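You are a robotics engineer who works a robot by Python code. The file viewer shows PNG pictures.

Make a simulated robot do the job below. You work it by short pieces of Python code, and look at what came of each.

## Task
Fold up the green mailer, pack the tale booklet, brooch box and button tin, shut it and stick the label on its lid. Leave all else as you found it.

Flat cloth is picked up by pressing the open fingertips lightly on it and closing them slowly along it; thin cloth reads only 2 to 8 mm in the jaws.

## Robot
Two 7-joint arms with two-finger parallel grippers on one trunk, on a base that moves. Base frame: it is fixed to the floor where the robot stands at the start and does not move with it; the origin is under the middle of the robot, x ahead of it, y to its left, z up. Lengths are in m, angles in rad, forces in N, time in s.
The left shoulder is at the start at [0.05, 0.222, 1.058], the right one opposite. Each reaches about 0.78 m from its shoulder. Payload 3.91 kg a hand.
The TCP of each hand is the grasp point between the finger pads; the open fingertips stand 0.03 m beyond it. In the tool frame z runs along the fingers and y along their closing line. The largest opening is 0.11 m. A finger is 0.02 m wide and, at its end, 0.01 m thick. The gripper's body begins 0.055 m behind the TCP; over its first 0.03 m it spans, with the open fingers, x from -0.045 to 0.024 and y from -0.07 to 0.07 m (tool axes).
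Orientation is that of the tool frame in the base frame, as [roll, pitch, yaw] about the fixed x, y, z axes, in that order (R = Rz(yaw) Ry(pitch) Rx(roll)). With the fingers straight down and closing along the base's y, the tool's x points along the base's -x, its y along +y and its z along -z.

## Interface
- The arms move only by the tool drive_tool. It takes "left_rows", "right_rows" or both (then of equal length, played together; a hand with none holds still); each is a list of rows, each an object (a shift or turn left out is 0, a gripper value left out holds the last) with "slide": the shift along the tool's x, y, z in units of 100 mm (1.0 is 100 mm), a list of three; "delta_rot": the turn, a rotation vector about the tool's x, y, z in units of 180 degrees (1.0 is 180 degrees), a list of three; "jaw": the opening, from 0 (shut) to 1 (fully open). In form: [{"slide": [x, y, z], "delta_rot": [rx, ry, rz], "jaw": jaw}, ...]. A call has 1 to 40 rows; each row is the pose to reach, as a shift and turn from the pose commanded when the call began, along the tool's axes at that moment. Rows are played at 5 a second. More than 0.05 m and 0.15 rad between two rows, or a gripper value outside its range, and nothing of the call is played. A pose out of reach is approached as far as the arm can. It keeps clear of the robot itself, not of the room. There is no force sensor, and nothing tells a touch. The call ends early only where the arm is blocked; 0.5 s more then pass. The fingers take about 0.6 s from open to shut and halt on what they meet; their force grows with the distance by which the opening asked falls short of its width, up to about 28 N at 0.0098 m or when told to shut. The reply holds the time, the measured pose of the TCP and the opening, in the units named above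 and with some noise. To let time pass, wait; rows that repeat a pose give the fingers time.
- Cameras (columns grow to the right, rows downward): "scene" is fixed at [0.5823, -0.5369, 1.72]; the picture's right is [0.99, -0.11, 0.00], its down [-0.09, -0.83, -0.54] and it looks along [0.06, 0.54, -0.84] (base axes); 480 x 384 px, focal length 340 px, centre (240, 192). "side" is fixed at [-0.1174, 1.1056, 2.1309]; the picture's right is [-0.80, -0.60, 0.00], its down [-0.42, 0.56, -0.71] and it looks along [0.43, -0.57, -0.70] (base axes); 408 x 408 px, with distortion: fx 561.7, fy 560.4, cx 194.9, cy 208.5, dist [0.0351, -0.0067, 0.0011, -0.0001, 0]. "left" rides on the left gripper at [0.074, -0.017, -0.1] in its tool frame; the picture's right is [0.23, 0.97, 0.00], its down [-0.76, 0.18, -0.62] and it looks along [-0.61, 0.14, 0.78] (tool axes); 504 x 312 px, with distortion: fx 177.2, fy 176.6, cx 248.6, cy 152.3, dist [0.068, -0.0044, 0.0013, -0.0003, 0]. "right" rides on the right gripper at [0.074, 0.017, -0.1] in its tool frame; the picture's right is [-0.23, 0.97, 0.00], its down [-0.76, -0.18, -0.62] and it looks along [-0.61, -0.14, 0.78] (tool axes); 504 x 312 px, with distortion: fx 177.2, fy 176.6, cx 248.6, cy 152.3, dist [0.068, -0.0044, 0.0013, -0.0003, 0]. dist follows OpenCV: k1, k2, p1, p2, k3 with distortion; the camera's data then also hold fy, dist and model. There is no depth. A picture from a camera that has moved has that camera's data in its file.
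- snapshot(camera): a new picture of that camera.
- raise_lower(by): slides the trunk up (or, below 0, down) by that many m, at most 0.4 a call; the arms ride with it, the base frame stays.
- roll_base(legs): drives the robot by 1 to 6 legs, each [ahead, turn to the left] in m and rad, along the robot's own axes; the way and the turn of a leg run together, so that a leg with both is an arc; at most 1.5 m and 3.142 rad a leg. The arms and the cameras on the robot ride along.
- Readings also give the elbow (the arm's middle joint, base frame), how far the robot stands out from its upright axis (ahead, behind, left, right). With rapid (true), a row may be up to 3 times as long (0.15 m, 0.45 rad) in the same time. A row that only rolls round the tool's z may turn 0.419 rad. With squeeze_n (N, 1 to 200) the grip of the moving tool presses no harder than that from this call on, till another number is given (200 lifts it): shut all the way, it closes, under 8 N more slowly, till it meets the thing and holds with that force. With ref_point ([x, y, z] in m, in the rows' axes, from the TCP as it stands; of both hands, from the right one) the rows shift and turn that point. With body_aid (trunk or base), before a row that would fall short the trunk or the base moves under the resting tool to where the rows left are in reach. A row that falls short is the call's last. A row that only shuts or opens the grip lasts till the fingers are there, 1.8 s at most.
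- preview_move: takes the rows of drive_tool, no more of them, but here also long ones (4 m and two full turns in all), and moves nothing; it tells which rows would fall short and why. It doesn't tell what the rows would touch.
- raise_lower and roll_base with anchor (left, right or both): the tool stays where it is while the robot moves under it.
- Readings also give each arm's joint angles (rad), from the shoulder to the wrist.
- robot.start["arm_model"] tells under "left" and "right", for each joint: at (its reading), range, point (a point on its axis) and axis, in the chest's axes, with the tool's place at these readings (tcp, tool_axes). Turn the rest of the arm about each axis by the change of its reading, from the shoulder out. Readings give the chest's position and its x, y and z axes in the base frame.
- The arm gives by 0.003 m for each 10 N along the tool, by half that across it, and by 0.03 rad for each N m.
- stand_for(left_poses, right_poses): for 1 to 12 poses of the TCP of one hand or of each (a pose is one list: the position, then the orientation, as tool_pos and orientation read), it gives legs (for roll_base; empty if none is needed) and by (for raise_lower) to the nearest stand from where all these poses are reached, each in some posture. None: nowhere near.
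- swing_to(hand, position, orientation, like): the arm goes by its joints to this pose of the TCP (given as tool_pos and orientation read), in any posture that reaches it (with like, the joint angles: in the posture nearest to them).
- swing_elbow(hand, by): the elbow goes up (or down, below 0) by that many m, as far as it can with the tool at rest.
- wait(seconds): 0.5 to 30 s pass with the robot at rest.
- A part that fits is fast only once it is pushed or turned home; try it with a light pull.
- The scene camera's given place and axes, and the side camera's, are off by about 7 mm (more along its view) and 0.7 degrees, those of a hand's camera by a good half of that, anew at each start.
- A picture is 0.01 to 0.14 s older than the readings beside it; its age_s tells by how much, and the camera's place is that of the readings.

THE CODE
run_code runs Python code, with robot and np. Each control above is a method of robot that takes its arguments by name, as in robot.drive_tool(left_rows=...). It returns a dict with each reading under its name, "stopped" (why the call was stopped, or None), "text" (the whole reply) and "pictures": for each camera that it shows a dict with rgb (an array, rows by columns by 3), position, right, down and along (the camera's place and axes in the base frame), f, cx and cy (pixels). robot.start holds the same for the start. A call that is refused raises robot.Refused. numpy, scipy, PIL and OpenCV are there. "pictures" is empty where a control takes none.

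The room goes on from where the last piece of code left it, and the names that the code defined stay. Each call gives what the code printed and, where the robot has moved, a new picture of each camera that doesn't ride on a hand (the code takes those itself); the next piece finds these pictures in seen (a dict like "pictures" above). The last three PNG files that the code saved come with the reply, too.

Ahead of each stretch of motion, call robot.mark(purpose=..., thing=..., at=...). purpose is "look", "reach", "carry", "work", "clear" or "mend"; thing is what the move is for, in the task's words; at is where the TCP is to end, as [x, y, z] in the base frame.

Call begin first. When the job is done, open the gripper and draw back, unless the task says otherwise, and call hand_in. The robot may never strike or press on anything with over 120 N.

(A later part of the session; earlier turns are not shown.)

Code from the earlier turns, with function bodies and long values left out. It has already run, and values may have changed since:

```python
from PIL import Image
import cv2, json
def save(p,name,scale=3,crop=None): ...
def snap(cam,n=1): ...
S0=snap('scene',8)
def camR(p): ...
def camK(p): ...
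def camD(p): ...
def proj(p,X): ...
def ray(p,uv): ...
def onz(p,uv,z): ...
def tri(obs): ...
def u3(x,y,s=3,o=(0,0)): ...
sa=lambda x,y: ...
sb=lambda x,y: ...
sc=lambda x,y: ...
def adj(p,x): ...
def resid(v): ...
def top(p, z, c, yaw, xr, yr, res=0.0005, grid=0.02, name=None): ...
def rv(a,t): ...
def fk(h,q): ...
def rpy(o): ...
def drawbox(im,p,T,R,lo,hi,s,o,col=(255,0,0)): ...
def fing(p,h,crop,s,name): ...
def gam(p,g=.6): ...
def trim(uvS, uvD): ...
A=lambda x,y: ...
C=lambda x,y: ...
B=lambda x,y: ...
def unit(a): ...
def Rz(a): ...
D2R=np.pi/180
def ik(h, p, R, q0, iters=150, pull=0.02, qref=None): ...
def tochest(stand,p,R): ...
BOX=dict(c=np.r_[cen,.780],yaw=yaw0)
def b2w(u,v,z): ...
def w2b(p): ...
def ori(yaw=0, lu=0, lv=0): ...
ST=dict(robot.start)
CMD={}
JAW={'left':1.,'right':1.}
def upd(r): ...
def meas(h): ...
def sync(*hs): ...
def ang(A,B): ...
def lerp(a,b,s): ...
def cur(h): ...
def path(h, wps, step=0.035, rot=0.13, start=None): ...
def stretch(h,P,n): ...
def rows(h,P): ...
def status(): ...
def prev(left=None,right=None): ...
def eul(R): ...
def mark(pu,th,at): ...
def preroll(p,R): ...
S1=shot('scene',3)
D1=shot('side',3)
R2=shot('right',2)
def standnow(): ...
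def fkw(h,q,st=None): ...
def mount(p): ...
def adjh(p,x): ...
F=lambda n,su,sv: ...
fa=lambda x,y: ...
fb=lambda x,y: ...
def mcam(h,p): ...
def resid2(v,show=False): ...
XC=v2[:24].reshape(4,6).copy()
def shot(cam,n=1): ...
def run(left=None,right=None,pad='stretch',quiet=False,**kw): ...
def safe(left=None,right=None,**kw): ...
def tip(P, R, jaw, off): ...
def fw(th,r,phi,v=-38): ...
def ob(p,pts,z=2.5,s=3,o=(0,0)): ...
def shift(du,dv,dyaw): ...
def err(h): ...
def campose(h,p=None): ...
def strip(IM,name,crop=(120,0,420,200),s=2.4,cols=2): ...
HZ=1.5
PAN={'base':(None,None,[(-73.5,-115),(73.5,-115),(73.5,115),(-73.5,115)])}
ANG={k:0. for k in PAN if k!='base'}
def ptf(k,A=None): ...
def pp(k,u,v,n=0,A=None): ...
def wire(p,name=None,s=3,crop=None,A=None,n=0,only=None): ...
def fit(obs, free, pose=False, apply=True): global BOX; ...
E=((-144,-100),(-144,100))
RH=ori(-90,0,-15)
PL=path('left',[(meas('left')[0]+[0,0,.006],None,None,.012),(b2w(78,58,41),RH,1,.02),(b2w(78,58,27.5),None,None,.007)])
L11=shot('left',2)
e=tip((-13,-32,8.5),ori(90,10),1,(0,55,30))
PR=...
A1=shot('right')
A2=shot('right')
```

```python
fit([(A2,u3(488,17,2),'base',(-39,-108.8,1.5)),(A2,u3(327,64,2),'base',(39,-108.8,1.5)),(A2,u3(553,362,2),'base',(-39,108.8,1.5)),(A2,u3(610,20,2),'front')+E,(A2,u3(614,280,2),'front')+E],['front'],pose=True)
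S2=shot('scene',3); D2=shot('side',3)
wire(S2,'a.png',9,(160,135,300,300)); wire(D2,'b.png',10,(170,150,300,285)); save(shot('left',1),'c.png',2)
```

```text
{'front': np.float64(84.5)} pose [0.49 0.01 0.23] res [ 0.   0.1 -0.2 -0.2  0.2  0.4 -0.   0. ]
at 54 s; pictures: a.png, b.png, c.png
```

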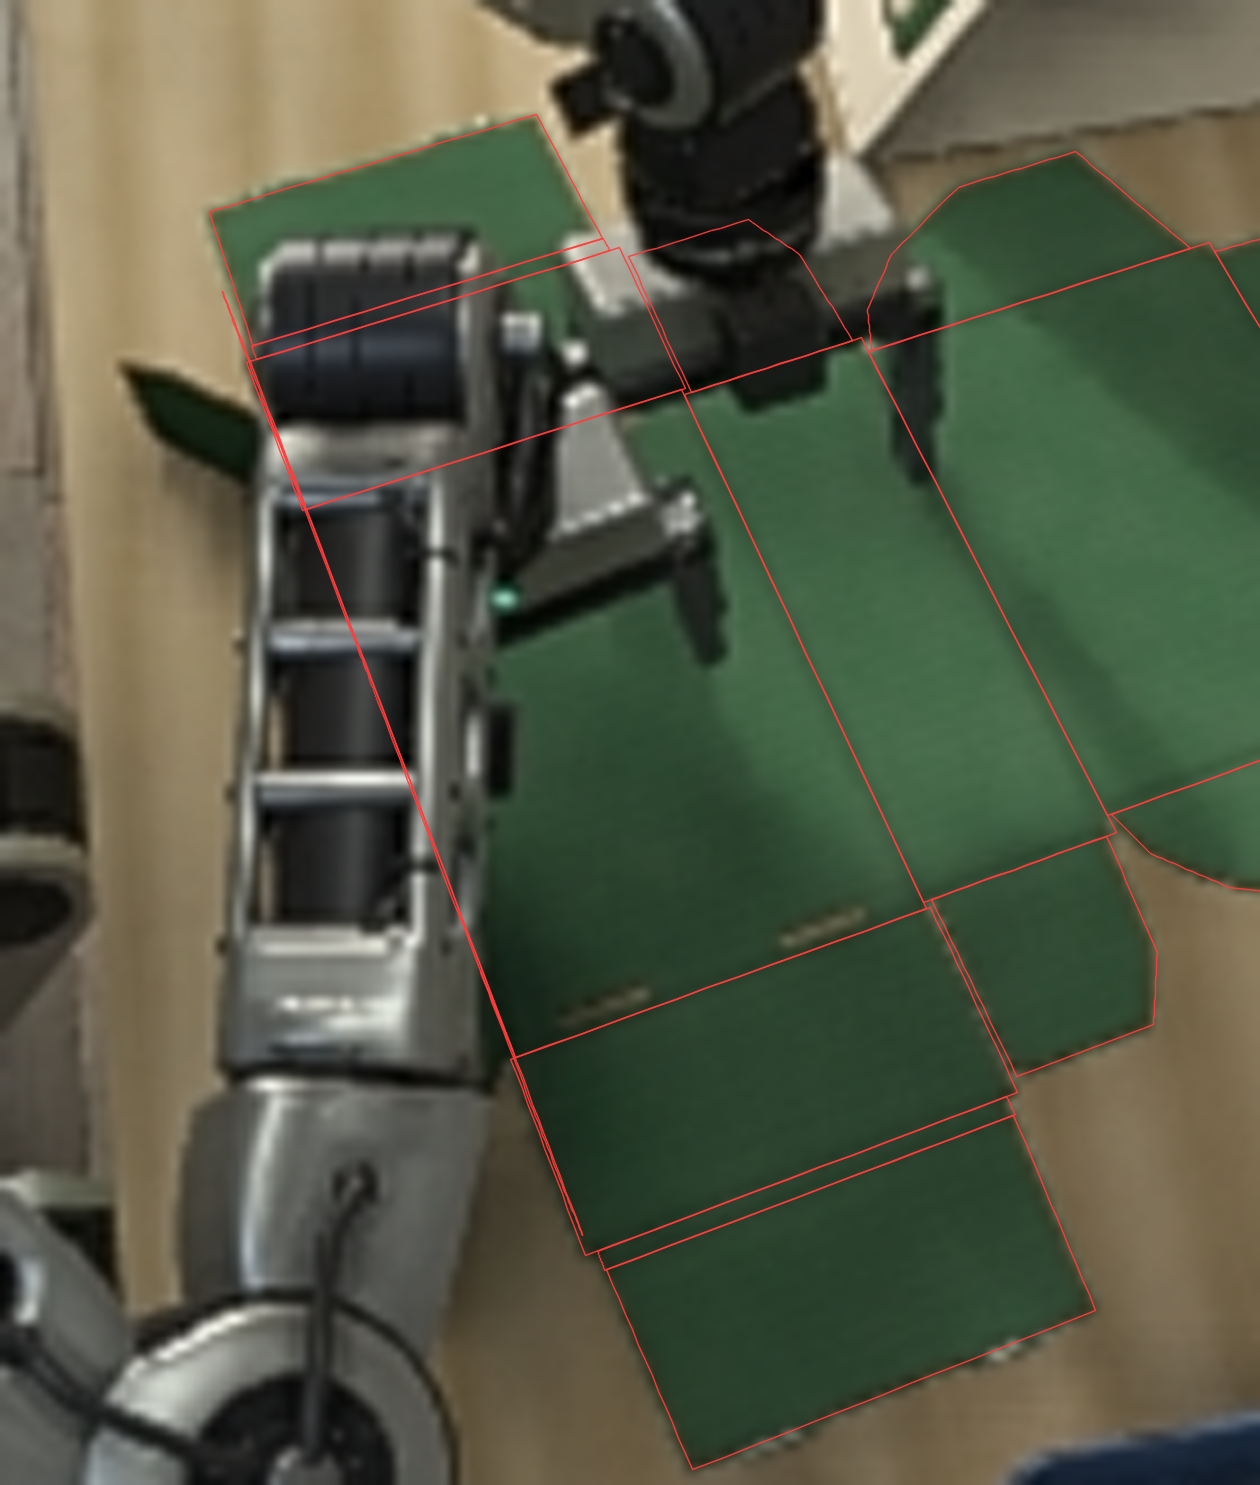

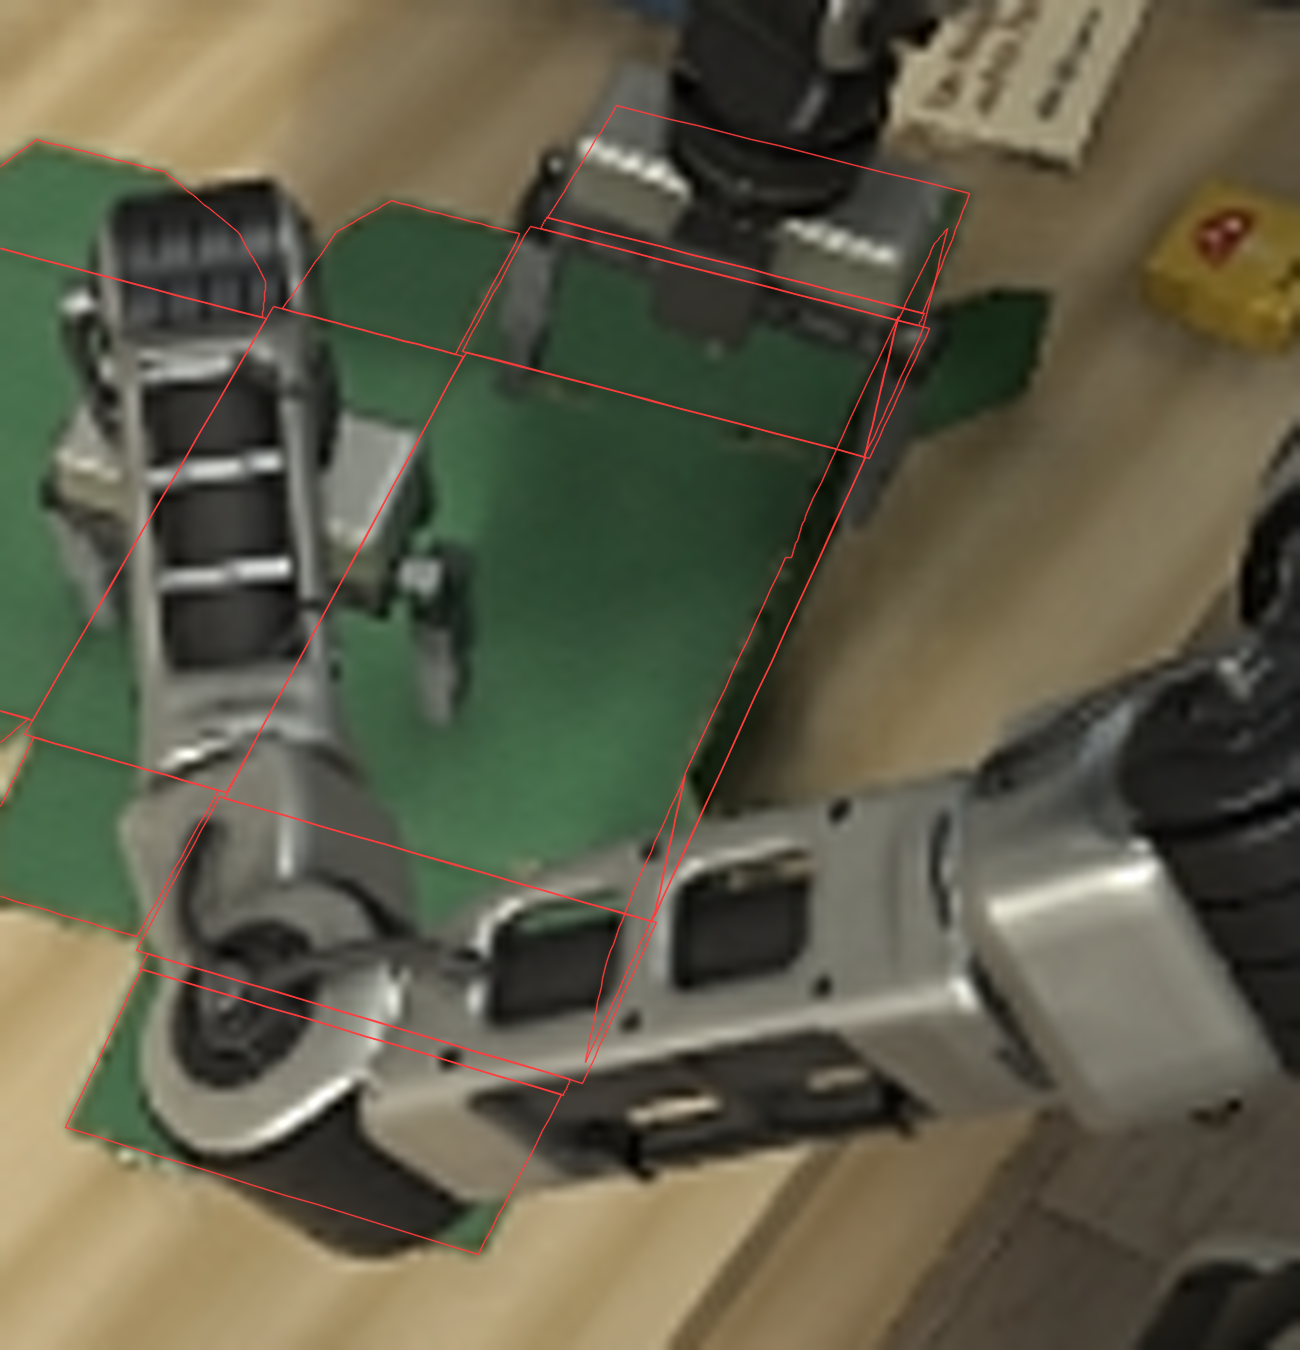

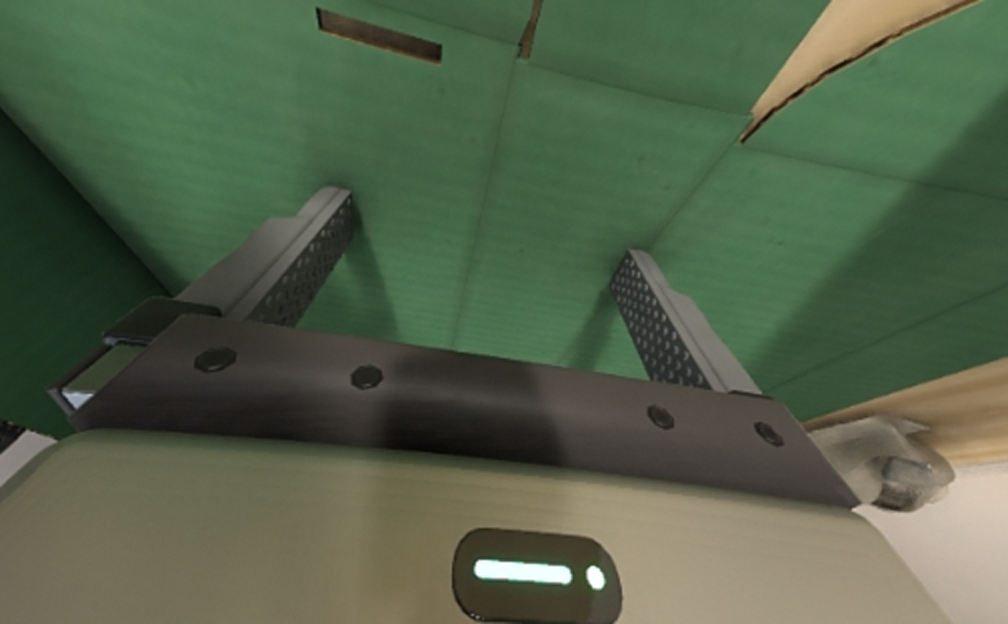

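```python
ANG['pitch']=0.; ANG['lift']=0.; ANG['roll']=0.
def ptf(k,A=None):
    A=A or ANG
    if k=='base':
        o=np.array([-73.5,0,HZ]); R=rv(np.array([1.,0,0]),A['roll']*D2R)@rv(np.array([0,-1.,0]),A['pitch']*D2R); return R,o-R@o+[0,0,A['lift']]
    par,(pt,ax),_=PAN[k]; R,t=ptf(par,A); o=np.r_[pt,HZ]; Rk=rv(np.array(ax,float),A[k]*D2R)
    return R@Rk,t+R@(o-Rk@o)
ANG['eFL']=ANG['eFR']=-40
fit([(S2,u3(120,362,9,(160,135)),'eFL',(-126.6,181)),(D2,u3(1048,292,10,(170,150)),'eFR',(-126.6,-181))],['eFL','eFR'])
# collision model
from matplotlib.path import Path as MPath
```

```text
{'eFL': np.float64(-38.2), 'eFR': np.float64(-37.1)} pose [] res [ 0.2  0.1  0.2 -0.2]
Traceback (most recent call last):
  File "code35", line 12, in <module>
    from matplotlib.path import Path as MPath
ModuleNotFoundError: No module named 'matplotlib'
at 54 s; pictures: none, as the robot has not moved
```

```python
SAMP={}
for k,(par,hg,poly) in PAN.items():
    P_=np.array(poly,float); pts=[]
    for a,b in zip(P_,np.roll(P_,-1,0)): pts+=list(np.linspace(a,b,max(2,int(np.linalg.norm(b-a)/5))))
    for x in np.arange(P_[:,0].min(),P_[:,0].max(),7):
        for y in np.arange(P_[:,1].min(),P_[:,1].max(),7):
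            if cv2.pointPolygonTest(P_.astype('f4'),(float(x),float(y)),False)>0: pts.append((x,y))
    SAMP[k]=np.c_[np.array(pts),np.full(len(pts),HZ)]
def cloud(k,A=None):
    R,t=ptf(k,A); return BOX['c']+((SAMP[k]@R.T+t)/1000)@Rz(BOX['yaw']).T
def parts(h,jaw):
    w=jaw*55; cy=-17 if h=='left' else 17
    return {'f+':((-10,w,-5),(10,w+10,30)),'f-':((-10,-w-10,-5),(10,-w,30)),'g+':((-10,w,-55),(10,w+16,-5)),'g-':((-10,-w-16,-55),(10,-w,-5)),
     'body':((-24,-68,-112),(24,68,-55)),'box':((-45,-20,-100),(-24,20,-60)),'wrist':((-42,-42,-235),(42,42,-112)),'cam':((60,cy-20,-128),(102,cy+20,-86)),'brk':((24,cy-10,-140),(70,cy+10,-112))}
def bdist(Q,lo,hi):
    c=(np.array(lo)+hi)/2; d=np.abs(Q-c)-(np.array(hi)-lo)/2; return np.linalg.norm(np.maximum(d,0),axis=1)+np.minimum(d.max(1),0)
import itertools
def hcloud(h,pose):
    p,R,j=pose; out=[]
    for n,(lo,hi) in parts(h,j).items():
        g=np.array(list(itertools.product(*[np.linspace(a,b,max(2,int((b-a)/18)+1)) for a,b in zip(lo,hi)]))); out.append(g)
    return p+np.vstack(out)/1000@R.T
def quad(a,b,c,d,n=25): 
    a,b,c,d=map(np.array,(a,b,c,d)); return np.array([(a*(1-s)+b*s)*(1-t)+(d*(1-s)+c*s)*t for s in np.linspace(0,1,n) for t in np.linspace(0,1,n)])
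def block(poly,z):
    P=[np.r_[p,z] for p in poly]; Q=[quad(*P,12)]
    for a,b in zip(P,P[1:]+P[:1]): Q.append(quad(a,b,np.r_[b[:2],.78],np.r_[a[:2],.78],12))
    return np.vstack(Q)
OBST={'card':np.vstack([quad((.718,.22,.783),(.683,.636,.783),(.832,.646,1.043),(.867,.233,1.043),40),quad((.889,.317,.783),(.872,.56,.783),(.80,.55,.98),(.82,.31,.98))]),
 'blue':block([(.695,-.285),(.90,-.272),(.915,-.55),(.71,-.56)],.83),'white':block([(.90,-.2),(1.17,-.18),(1.19,-.56),(.92,-.58)],.85),
 'holder':block([(.598,-.436),(.57,-.53),(.44,-.55),(.498,-.472)],.868),'brooch':block([(.467,-.262),(.527,-.257),(.53,-.32),(.47,-.325)],.803),'booklet':block([(.58,-.31),(.65,-.293),(.678,-.397),(.606,-.415)],.79)}
def clear(h,pose,A=None,skip=(),lim=15,other=None):
    p,R,j=pose; out=[]
    C={k:cloud(k,A) for k in PAN if k not in skip}; C.update({k:v_ for k,v_ in OBST.items() if k not in skip})
    if other: C['other']=hcloud('left' if h=='right' else 'right',other)
    for k,W in C.items():
        Q=(W-p)@R*1000
        if np.linalg.norm(Q-[0,0,-100],axis=1).min()>200: continue
        for n,(lo,hi) in parts(h,j).items():
            d=bdist(Q,lo,hi).min()
            if d<lim: out.append('%s/%s %.0f'%(n,k,d))
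    z=(hcloud(h,pose)[:,2].min()-.7798)*1000
    if z<lim: out.append('table %.0f'%z)
    return out
def iks(h,poses,st=None,show=True):
    st=st or standnow(); q=np.array(ST[h+'_joint angles'])
    for P in poses:
        q,e=ik(h,*tochest(st,P[0],P[1]),q)
        if show: print(h,np.round(w2b(P[0])),np.round(q,2),'err %.3f'%e,'elbow',np.round(fkw(h,q,st)[2][3],2))
    return q
def onpanel(k,u,v,zdir,xdir,jaw,off=(0,0,0),A=None,n=0):
    # tool pose with the tool point off at the panel point; zdir, xdir in the panel's flat axes
    R,t=ptf(k,A); z=unit(zdir); x=unit(np.array(xdir,float)-z*(z@xdir)); Rt=Rz(BOX['yaw'])@R@np.c_[x,np.cross(z,x),z]
    return (b2w(*pp(k,u,v,n,A))-Rt@np.array(off)/1000,Rt,jaw)
B_OLD=dict(c=BOX['c'].copy(),yaw=BOX['yaw'])
def setbox(fx,fy,yawdeg): BOX['yaw']=yawdeg*D2R; BOX['c']=np.array([fx,fy,.7798])+Rz(BOX['yaw'])@[.0735,0,0]
gL=lambda jaw,A=None,r=55:onpanel('front',-73.5-r,32,(1,0,0),(0,1,0),jaw,A=A)
G0=gL(.35); print(b2w(-73.5,0,0),BOX['yaw']/D2R)
setbox(.505,.03,-8); AIR=dict(ANG,lift=55,pitch=10.5,front=70.5,back=-7,lid=-4)
G1=gL(0,AIR)
gR=lambda jaw,A=None,a=45,v=-90,be=0:onpanel('lid',145.5+a,v,(-np.sin(be*D2R),np.cos(be*D2R),0),(1,0,0),jaw,(0,0,30),A)
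iks('left',[G0,G1]); iks('right',[gR(.5,AIR,v=-200),gR(.3,AIR)]); print(clear('right',gR(.3,AIR),AIR))
setbox(.495,.025,2)
for th,fl,be,a,v_ in[(28,27,0,45,-90),(60,15,10,44,-96),(85,12,25,40,-106),(117,-17,25,40,-106),(140,-20,25,40,-106),(158,-22,25,40,-106)]:
    A=dict(ANG,back=th,lid=fl); g=gR(.03,A,a,v_,be); iks('right',[g]); print(th,clear('right',g,A,skip=('lid',)))
A=dict(ANG,back=117,lid=-17); H=(b2w(-30,10,27.5),ori(0,10),1); iks('left',[H]); print(clear('left',H,A,lim=30,other=gR(.03,A,40,-106,25)))
BOX.update(B_OLD)
```

```text
[ 0.5304 -0.0276  0.7798] 15.29630545312604
left [-58. -26.  56.] [ 1.    0.14 -1.43  1.85  0.93 -1.78  0.2 ] err 0.000 elbow [0.47 0.28 0.98]
left [-101.   32.  104.] [ 1.27  0.38 -1.75  2.41  0.66 -1.71  0.2 ] err 0.000 elbow [0.48 0.35 1.05]
right [ 188. -230.   87.] [ 0.62  0.38  0.35  0.72  1.62 -1.85 -2.99] err 0.086 elbow [ 0.45 -0.31  0.93]
right [ 188. -120.   87.] [ 0.57  0.19  0.25  0.91  1.59 -1.65 -2.99] err 0.060 elbow [ 0.44 -0.25  0.9 ]
['body/wR 9', 'wrist/blue -5', 'cam/blue 11', 'brk/blue 12']
right [ 163. -120.   72.] [ 1.01  0.56 -1.53  0.71 -0.    1.37 -1.5 ] err 0.000 elbow [ 0.5  -0.32  1.  ]
28 ['box/eBR 15', 'f+/wR 2', 'f-/wR 2', 'g+/wR 2', 'g-/wR 2', 'body/wR 9', 'wrist/blue -22', 'table 14']
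right [ 122. -126.  111.] [ 1.08  0.84 -1.52  1.22 -0.2   1.1  -1.67] err 0.000 elbow [ 0.47 -0.39  1.04]
60 ['f+/wR 2', 'f-/wR 2', 'g+/wR 2', 'g-/wR 2', 'body/wR 10']
right [  73. -133.  126.] [ 1.52  1.05 -2.02  1.7  -0.2   0.69 -1.96] err 0.000 elbow [ 0.45 -0.44  1.12]
85 ['f+/wR 2', 'f-/wR 2', 'g+/wR 2', 'g-/wR 2', 'body/wR 7']
right [  32. -133.  118.] [ 1.49  1.16 -2.04  1.88 -0.24  0.58 -2.04] err 0.000 elbow [ 0.42 -0.46  1.12]
117 ['f+/wR 2', 'f-/wR 2', 'g+/wR 2', 'g-/wR 2', 'body/wR 7']
right [  -8. -133.   93.] [-0.04  0.99 -0.36  2.04  1.93 -0.75  1.36] err 0.000 elbow [ 0.3  -0.45  0.97]
140 ['f+/wR 2', 'f-/wR 2', 'g+/wR 2', 'g-/wR 2', 'body/wR 7']
right [ -31. -133.   65.] [-0.25  0.94 -0.31  2.05  2.02 -0.62  0.88] err 0.000 elbow [ 0.26 -0.44  0.96]
158 ['body/eFR 11', 'f+/wR 2', 'f-/wR 2', 'g+/wR 2', 'g-/wR 2', 'body/wR 7']
left [-30.  10.  27.] [ 0.68  0.2  -1.17  1.88  0.56 -1.85  1.23] err 0.000 elbow [0.41 0.29 0.91]
['f+/base -2', 'f-/base -3', 'g+/base 29', 'g-/base 29', 'body/front 18', 'table -4']
at 54 s; pictures: none, as the robot has not moved
```

```python
def gW(jaw,A,ga,be=15,cam=-1,a=42,b=4,back=0):
    A=dict(A,wR=ga); return onpanel('wR',145.5+a,-105.5-b,(-np.sin(be*D2R),np.cos(be*D2R),0),(cam,0,0),jaw,(0,0,30+back),A)
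def prevraw(h,poses):
    P=[(p,R,JAW[h]) for p,R,j in poses]; t=robot.preview_move(**{h+'_rows':rows(h,P)})['text']; print(t)
def ikpath(h,poses,st=None,every=True):
    st=st or standnow(); q=np.array(ST[h+'_joint angles']); a=cur(h)
    for b in poses:
        n=int(max(np.linalg.norm(b[0]-a[0])/.02,ang(a[1],b[1])/.08))+1
        for s in np.linspace(0,1,n+1)[1:]:
            P=lerp(a,b,s); q,e=ik(h,*tochest(st,P[0],P[1]),q,iters=45,pull=0)
        a=b
        if every: print(h,np.round(w2b(b[0])),np.round(q,2),'err %.3f'%e,'elbow',np.round(fkw(h,q,st)[2][3],2))
    return q
for cam in(-1,):
    up=(CMD['right'][0]+[0,0,.05],CMD['right'][1],1)
    setbox(.505,.03,-8); AIR=dict(ANG,lift=55,pitch=6,front=70.5,back=-7,lid=-4)
    SEQ=[up,gW(.4,AIR,30,cam=cam,back=70),gW(.4,AIR,30,cam=cam)]; print(clear('right',SEQ[-1],AIR))
    setbox(.495,.025,2)
    for th,fl,ga in[(28,27,25),(60,10,18),(85,0,10),(117,-17,0),(140,-20,-5),(158,-22,-8)]:
        A=dict(ANG,back=th,lid=fl,wR=ga); g=gW(.03,A,ga,cam=cam); SEQ.append(g); print(th,clear('right',g,A,skip=('lid','wR')))
    ikpath('right',SEQ); prevraw('right',SEQ)
    BOX.update(B_OLD)
```

```text
['f-/wR 0', 'g-/wR -6']
28 []
60 []
85 []
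117 []
140 ['cam/inR 12', 'table 13']
158 ['cam/inR -2', 'table -2']
right [  4. -76. 150.] [ 1.38  0.63 -1.44  2.1   1.31 -1.62 -0.29] err 0.000 elbow [ 0.52 -0.34  1.09]
right [ 189. -235.  115.] [ 1.15  0.53 -0.94  0.39  2.1  -1.76 -0.07] err 0.000 elbow [ 0.52 -0.32  1.04]
right [ 178. -174.   83.] [ 0.99  0.52 -0.84  0.67  2.03 -1.59  0.06] err 0.000 elbow [ 0.5  -0.32  1.  ]
right [ 154. -135.   84.] [ 0.56  0.63 -0.5   1.37  1.78 -1.14 -0.61] err 0.000 elbow [ 0.42 -0.36  0.94]
right [ 117. -137.  114.] [ 0.39  0.66 -0.34  1.57  1.82 -1.14 -0.84] err 0.000 elbow [ 0.39 -0.37  0.93]
right [  78. -138.  123.] [ 0.25  0.64 -0.22  1.69  1.87 -1.2  -1.14] err 0.000 elbow [ 0.36 -0.37  0.91]
right [  32. -138.  115.] [ 0.13  0.63 -0.14  1.77  1.9  -1.3  -1.46] err 0.000 elbow [ 0.33 -0.37  0.9 ]
right [  -4. -138.   92.] [-0.04  0.61 -0.07  1.86  1.85 -1.29 -1.86] err 0.000 elbow [ 0.29 -0.37  0.89]
right [ -26. -138.   66.] [-0.16  0.55 -0.02  1.89  1.78 -1.27 -2.2 ] err 0.000 elbow [ 0.26 -0.36  0.89]
every row is in reach
at 54 s; pictures: scene, side
```

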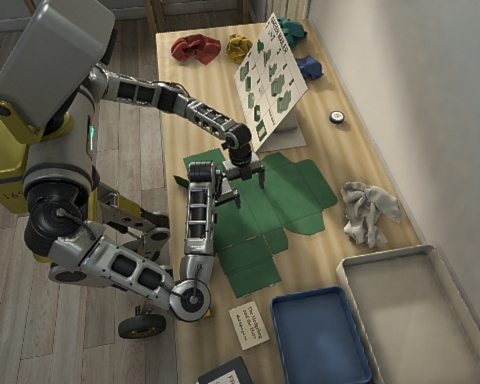

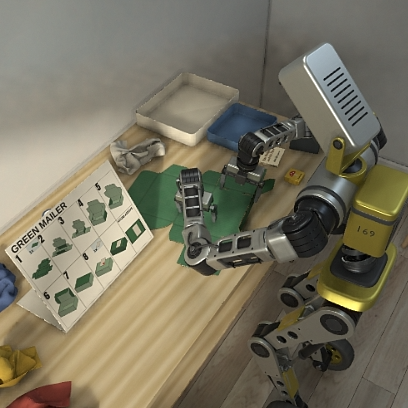

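```python
def gW(jaw,A,ga,be=20,cam=-1,a=52,b=3,back=0):
    A=dict(A,wR=ga); return onpanel('wR',145.5+a,-105.5-b,(-np.sin(be*D2R),np.cos(be*D2R),0),(cam,0,0),jaw,(0,0,30+back),A)
def mv(P,du=0,dv=0,dz=0,jaw=None): return (P[0]+Rz(BOX['yaw'])@np.array([du,dv,dz])/1000,P[1],P[2] if jaw is None else jaw)
def chk(h,P,A=None,skip=(),lim=8,other=None):
    for i,x in enumerate(P):
        c=clear(h,x,A,skip,lim,other[min(i,len(other)-1)] if other else None)
        if c: print(h,i,c)
G0=gL(.4)
setbox(.5,.03,-11); WAIT=mv(gW(.6,AIR,27),-10,-75,70); BOX.update(B_OLD)
PR=path('right',[mv(cur('right'),-3,0,35)+(.025,),WAIT],step=.04,rot=.14)
PL=path('left',[mv(cur('left'),0,0,30,.9)+(.02,),mv(G0,60,15,70),mv(G0,-6,0,60),G0+(.02,)],step=.03)
n=max(len(PR),len(PL)); PR=stretch('right',PR,n); PL=stretch('left',PL,n); print(n)
chk('right',PR,other=PL); chk('left',PL,other=PR); prev(PL,PR);
```

```text
17
left 0 ['f-/base 7', 'f+/back 8']
every row is in reach
at 54 s; pictures: scene, side
```

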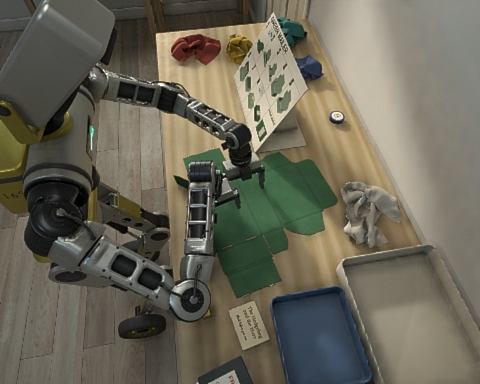

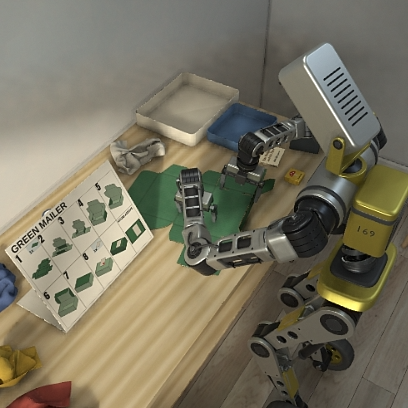

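```python
mark('reach','green mailer front wall',G0[0])
run(PL,PR)
LA=shot('left',1); print(err('left'))
wire(LA,'a.png',2)
```

```text
left box [-78.6  30.8  55.6] err [ 0.2 -1.2 -0.6] rot [0.2 0.2 0.3] w 0.0444 q [ 1.15  0.14 -1.57  1.84  1.06 -1.66  0.28]
right box [  61.2 -243.1  148.6] err [-2.2  0.3 -0.7] rot [-0.   0.2 -0.3] w 0.0659 q [ 0.98  0.76 -0.77  0.82  2.17 -1.76  0.14]
t 58.8 base [0.1924, 0.0076, 0.097] chest [0.1918, 0.0085, 1.1398]
(array([ 0.2, -1.2, -0.6]), array([0.23, 0.22, 0.3 ]))
at 59 s; pictures: scene, side, a.png
```

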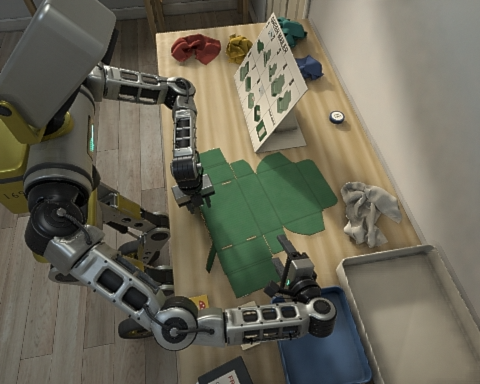

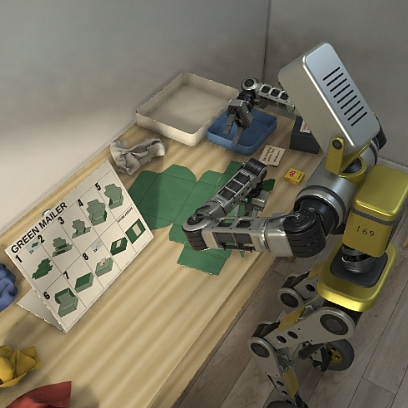

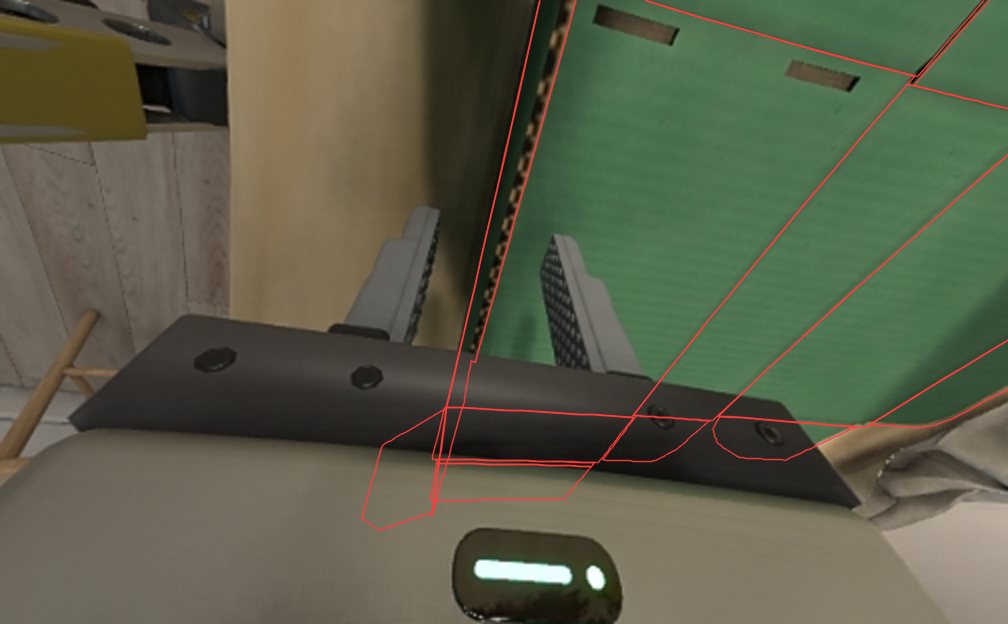

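```python
def boxpose(f,*a,at,**k):
    B=dict(c=BOX['c'].copy(),yaw=BOX['yaw']); setbox(*at); P=f(*a,**k); BOX.update(B); return P
f0=b2w(-73.5,0,0)
G1=boxpose(gL,0,AIR,at=(.5,.03,-11))
Gm=boxpose(gL,0,dict(ANG,lift=25,pitch=0,front=78),at=(f0[0]-.006,f0[1]+.006,10))
mark('carry','green mailer',G1[0])
run([mv(G0,jaw=0)],quiet=True); print(ST['left_grip_width'])
safe(path('left',[Gm+(.012,),G1],step=.02,rot=.08))
setbox(.5,.03,-11); ANG.update(AIR)
S3=shot('scene',2); D3=shot('side',2); RA=shot('right',2)
wire(S3,'a.png',7,(150,130,350,320)); wire(D3,'b.png',8,(120,130,290,285)); wire(RA,'c.png',3);
```

```text
0.0025
left box [-94.8 100.8 106.3] err [-0.1 -2.   0.2] rot [ 0.3 -0.1  0.4] w 0.0023 q [ 1.32  0.39 -1.72  2.38  0.79 -1.64  0.14]
right box [  61.5 -242.9  148.4] err [-2.   0.5 -0.9] rot [ 0.1  0.2 -0.3] w 0.0659 q [ 0.98  0.76 -0.77  0.83  2.17 -1.76  0.14]
t 61.5 base [0.1924, 0.0076, 0.097] chest [0.1931, 0.0082, 1.1368]
at 61 s; pictures: scene, side, a.png, b.png, c.png
```

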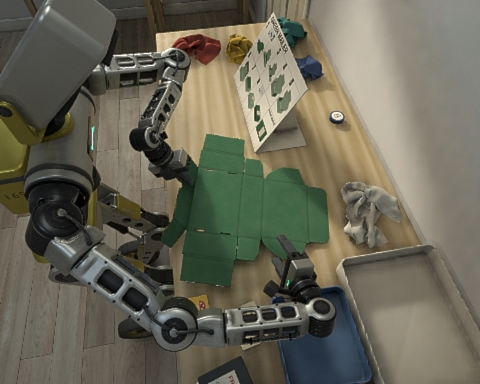

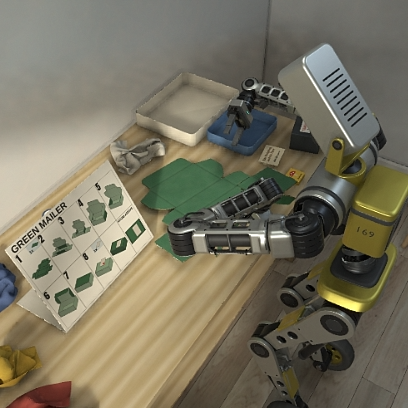

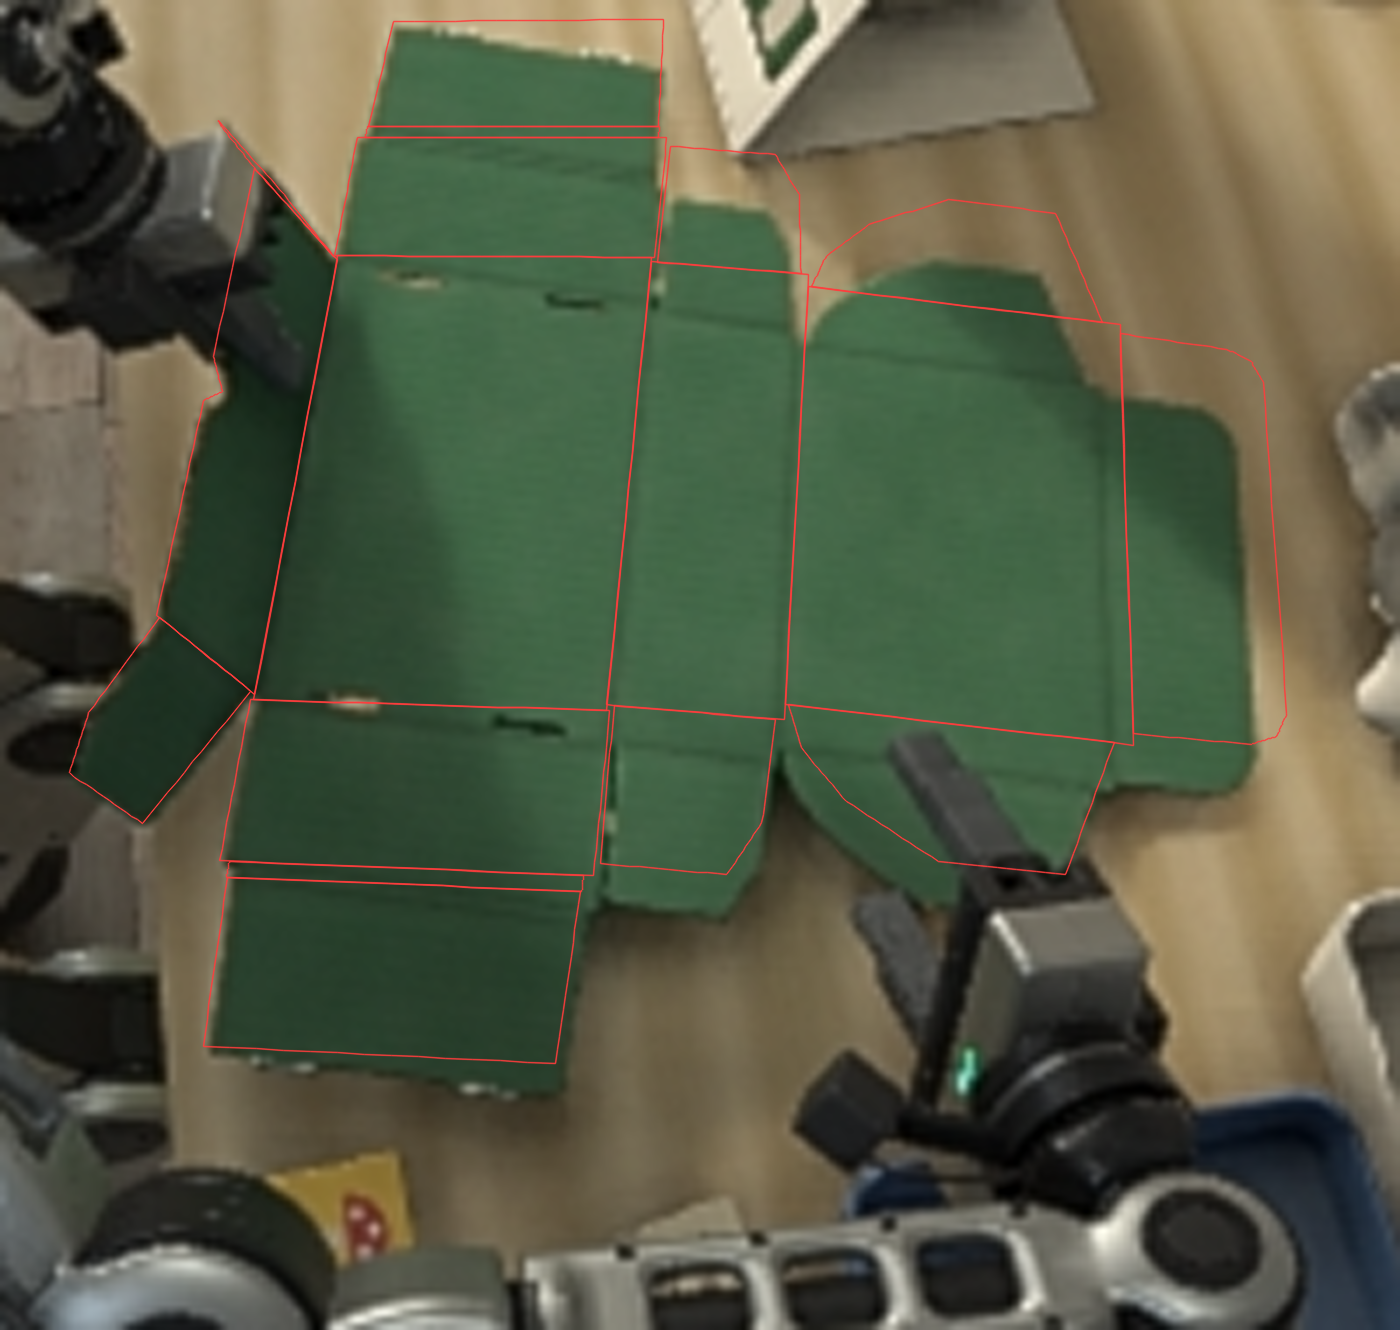

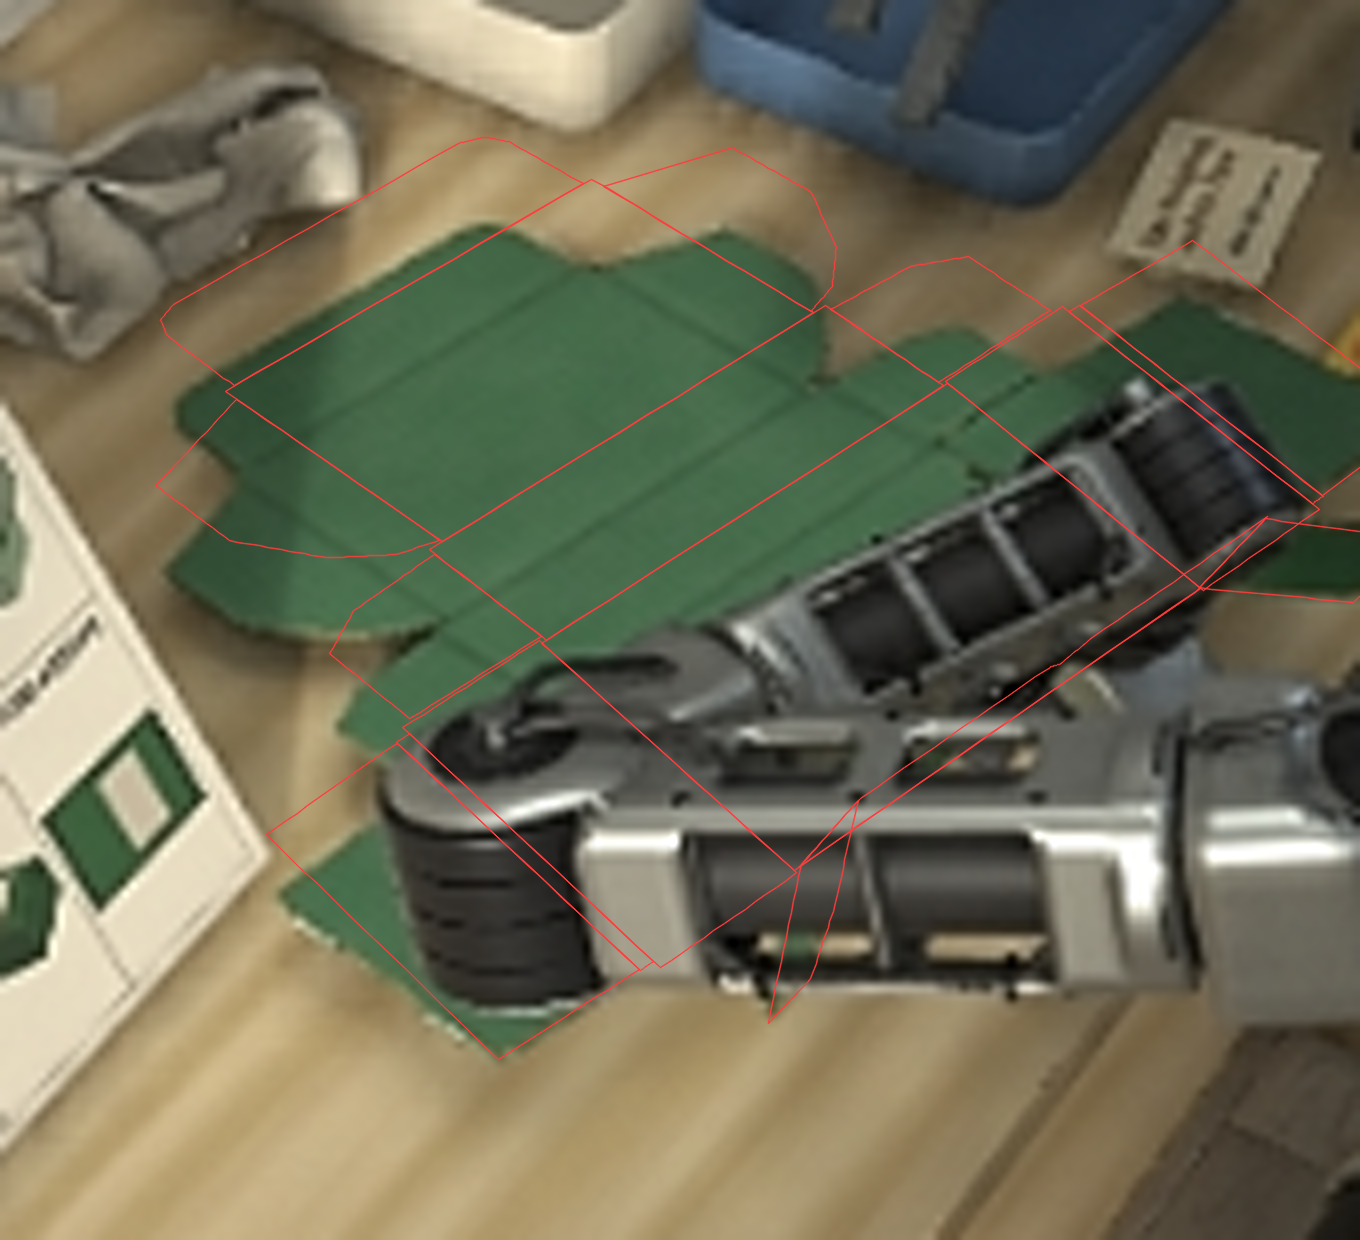

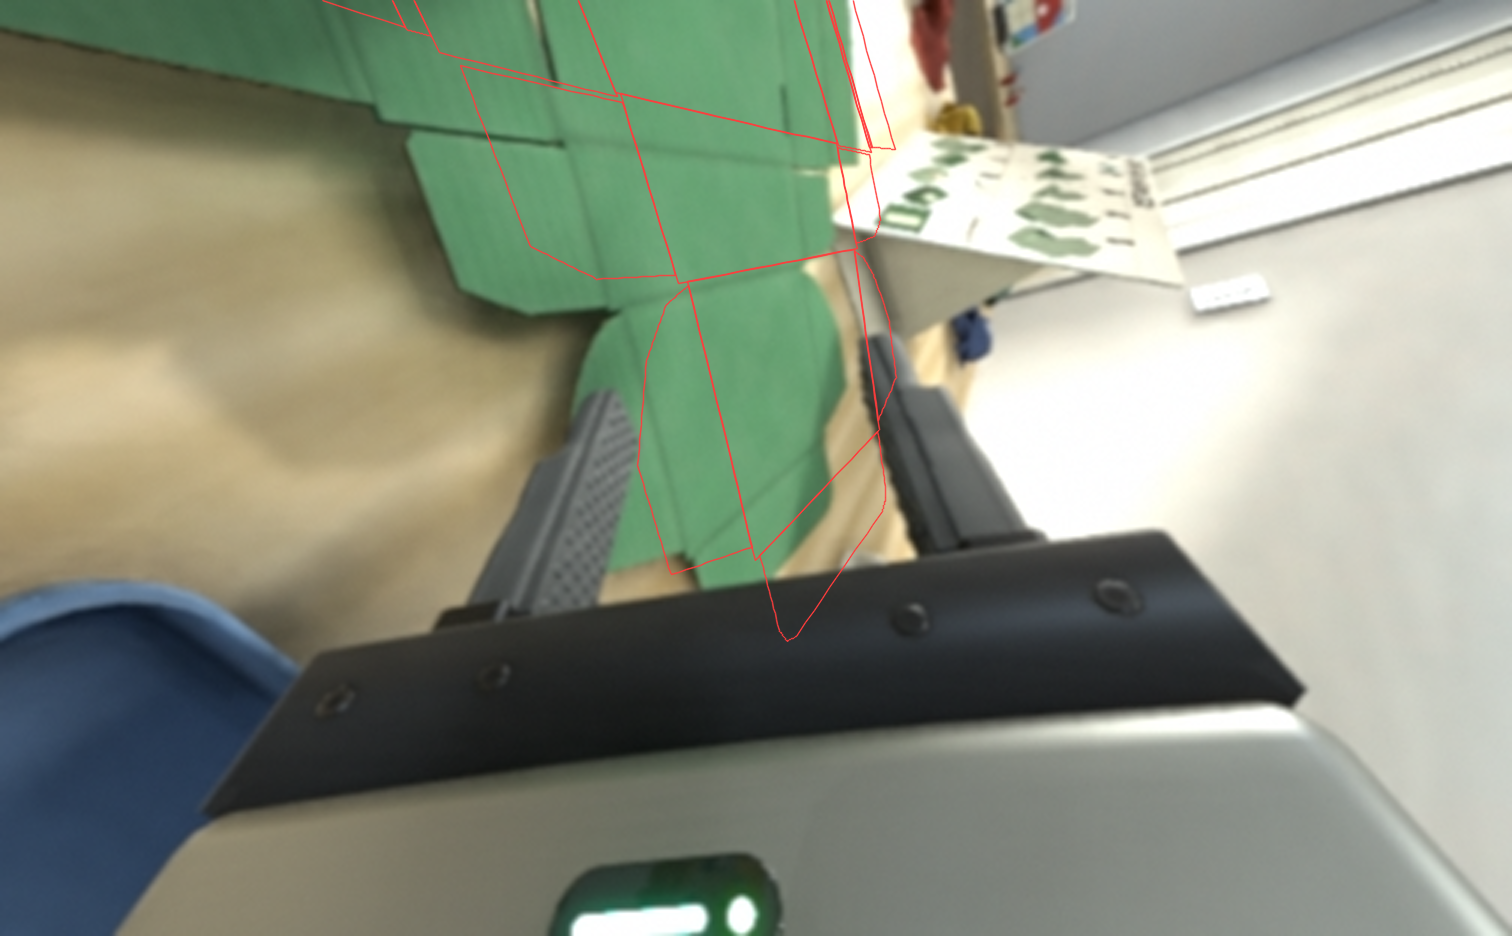

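```python
a7=lambda x,y:u3(x,y,7,(150,130)); b8=lambda x,y:u3(x,y,8,(120,130))
O=[(S3,a7(410,281),'base',(-39,108.8)),(S3,a7(575,301),'base',(39,108.8)),(S3,a7(345,702),'base',(-39,-108.8)),(S3,a7(530,725),'base',(39,-108.8)),
(S3,a7(803,345),'lid',(146.5,105.5)),(S3,a7(780,760),'lid',(146.5,-105.5)),(S3,a7(1040,274),'wL',(260,165.5)),(S3,a7(1113,787),'lid',(289,-101)),(S3,a7(1250,650),'tuck',(354,-80),(354,80)),
(D3,b8(820,382),'lid',(146.5,-105.5)),(D3,b8(598,268),'lid',(287,-103)),(D3,b8(725,230),'wR',(260,-165.5)),(D3,b8(165,573),'wL',(260,165.5)),(D3,b8(340,310),'tuck',(354,-80),(354,80)),(D3,b8(940,442),'base',(75.7,-113)),
(RA,u3(566,146),'base',(75.7,-113)),(RA,u3(620,312),'lid',(146.5,-105.5)),(RA,u3(460,289),'eBR',(126.6,-181)),(RA,u3(690,556),'lid',(287,-103)),(RA,u3(378,122),'sideR',(75,-186.3))]
fit(O,['pitch','back','lid','tuck','lift','sideR'],pose=True)
for k,u,v_ in[('base',73.5,0),('back',145.5,0),('lid',289,0),('tuck',354,0)]: print(k,np.round(pp(k,u,v_),1))
```

```text
{'pitch': np.float64(-8.2), 'back': np.float64(-1.3), 'lid': np.float64(2.8), 'tuck': np.float64(-4.5), 'lift': np.float64(56.9), 'sideR': np.float64(-2.7)} pose [ 2.2  -2.49  0.49] res [ 0.1 -0.2  0.3  0.5 -0.   0.   0.2  0.3 -0.   0.   0.6 -0.8 -0.3  0.1  0.2 -0.3  0.3 -1.5  0.4 -1.1 -0.5  0.5 -0.4  0.1 -0.6 -0.2 -0.6 -0.6 -0.5
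 -0.7 -0.4  0.1  0.3  0.  -0.7 -0.3 -0.  -0.1]
base [72.   0.  37.5]
back [143.    0.   25.7]
lid [285.6   0.    9.2]
tuck [349.4   0.   -3.3]
at 61 s; pictures: none, as the robot has not moved
```

```python
from scipy.optimize import brentq
ANG.update(tuck=0,lid=2,front=64.5+ANG['pitch'],sideL=ANG['sideR'])
A=dict(ANG,lift=ANG['lift']+36)
A['pitch']=brentq(lambda p:pp('tuck',354,0,A=dict(A,pitch=p))[2]-1.5,-30,0); A['front']=ANG['front']; print(A['pitch'],pp('wR',220,-166,A=A),pp('wR',197,-106,A=A))
# left: the same grip, moved with the wall
def carryL(A0,A1,B0=None,B1=None,h='left',k='front'):
    def fr(A,B):
        R,t=ptf(k,A); B=B or BOX; return B['c']+Rz(B['yaw'])@t/1000,Rz(B['yaw'])@R
    (t0,R0),(t1,R1)=fr(A0,B0),fr(A1,B1); M=R1@R0.T; p,R,j=cur(h); return (t1+M@(p-t0),M@R,j)
GL=carryL(ANG,A)
g=gW(.6,A,27); low=hcloud('right',g)[:,2].min()-.7798; print(low); g=mv(g,0,0,4.5-low*1000)
dirh=unit(g[1][:,2]*[1,1,0]); pre=(g[0]-dirh*.065,g[1],.6)
PR=path('right',[mv(pre,0,0,25)+(.03,),pre+(.015,),g+(.018,)])
PL=path('left',[GL],step=.01); PL+= [PL[-1]]*(len(PR)-len(PL))
chk('right',PR,A); print(np.round(w2b(g[0]+g[1]@[0,0,.03])),np.round(w2b(pre[0]+pre[1]@[0,-.033,.03])),len(PR)); prev(PL,PR);
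```

```text
-12.68419543138255 [ 212.6671 -166.       29.2751] [ 190.1666 -106.       34.0425]
-0.005676746900484364
right 1 ['body/blue 7']
right 2 ['g-/blue -1', 'body/blue -10']
right 3 ['g-/blue -5', 'body/blue -18', 'box/blue 4', 'wrist/blue 3']
right 4 ['g-/blue 4', 'body/blue -18', 'box/blue 3', 'wrist/blue 1', 'table 4']
right 5 ['body/blue -24', 'box/blue 7', 'wrist/blue -1', 'table 4']
right 6 ['f-/wR 2', 'g-/wR 2', 'body/blue -14', 'wrist/blue 3', 'table 4']
right 7 ['f-/wR 3', 'g-/wR -3', 'body/blue -3', 'wrist/blue -1', 'table 4']
[ 191. -108.   45.] [ 214. -181.   17.] 8
right hand would fall short: row 2, 3, 4, 5, 6, 7, 8 (row 2: joint 4 at its end (1 is at the shoulder); short by 0.019 m and 0.035 rad; the last pose is in reach with the trunk moved by -0.05 m; with body_aid the robot looks for a place from which the rows are in reach)
at 61 s; pictures: scene, side
```

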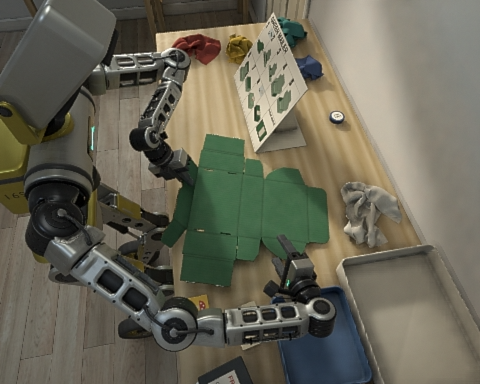

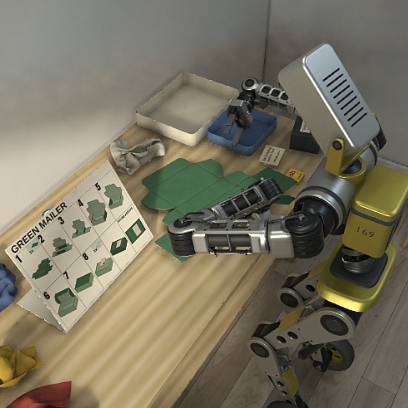

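```python
Ah=dict(A,lid=A['lid']+8)   # the hand's frame is pitched a little less than the drooping lid
g=gW(.55,Ah,42,b=10); low=hcloud('right',g)[:,2].min()-.7798; g=mv(g,0,0,4.5-low*1000)
pre=mv(g,0,-48,0)
PR=path('right',[mv(pre,0,-3,28)+(.03,),pre+(.015,),g+(.016,)])
PL=path('left',[GL],step=.01); PL+= [PL[-1]]*(len(PR)-len(PL))
chk('right',PR,A); print(np.round(w2b(g[0]+g[1]@[0,0,.03])),np.round(w2b(pre[0]+pre[1]@[0,-.030,.03])),len(PR)); t=prev(PL,PR)
```

```text
right 3 ['body/blue 1']
right 4 ['body/blue -7', 'table 4']
right 5 ['body/blue -6', 'table 4']
right 6 ['f-/wR 0', 'g-/wR 5', 'body/blue 4', 'table 4']
right 7 ['f-/wR -3', 'g-/wR -4', 'table 4']
[ 192. -113.   37.] [ 191. -181.   15.] 8
every row is in reach
at 61 s; pictures: scene, side
```

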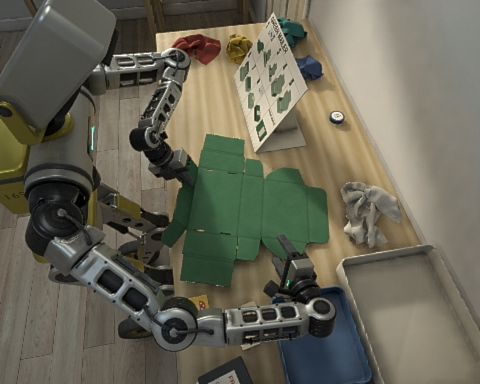

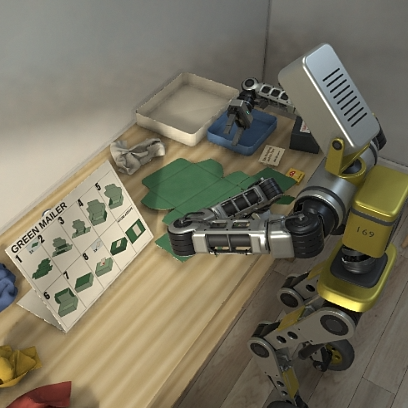

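```python
S1c=adj(S1,XC[0]) ; D1c=adj(D1,XC[1]); S0c=adj(S0,XC[0]); R2c=adjh(R2,XC[3])
ims=[]
for z in(.815,.83):
    ims.append(np.hstack([top(p,z,(0,0),0,(.4,1.0),(-.62,-.16),res=.001,grid=.05) for p in(S0c,D1c,R2c)]))
Image.fromarray(np.vstack(ims)).save('a.png')
```

```text
at 61 s; pictures: a.png
```

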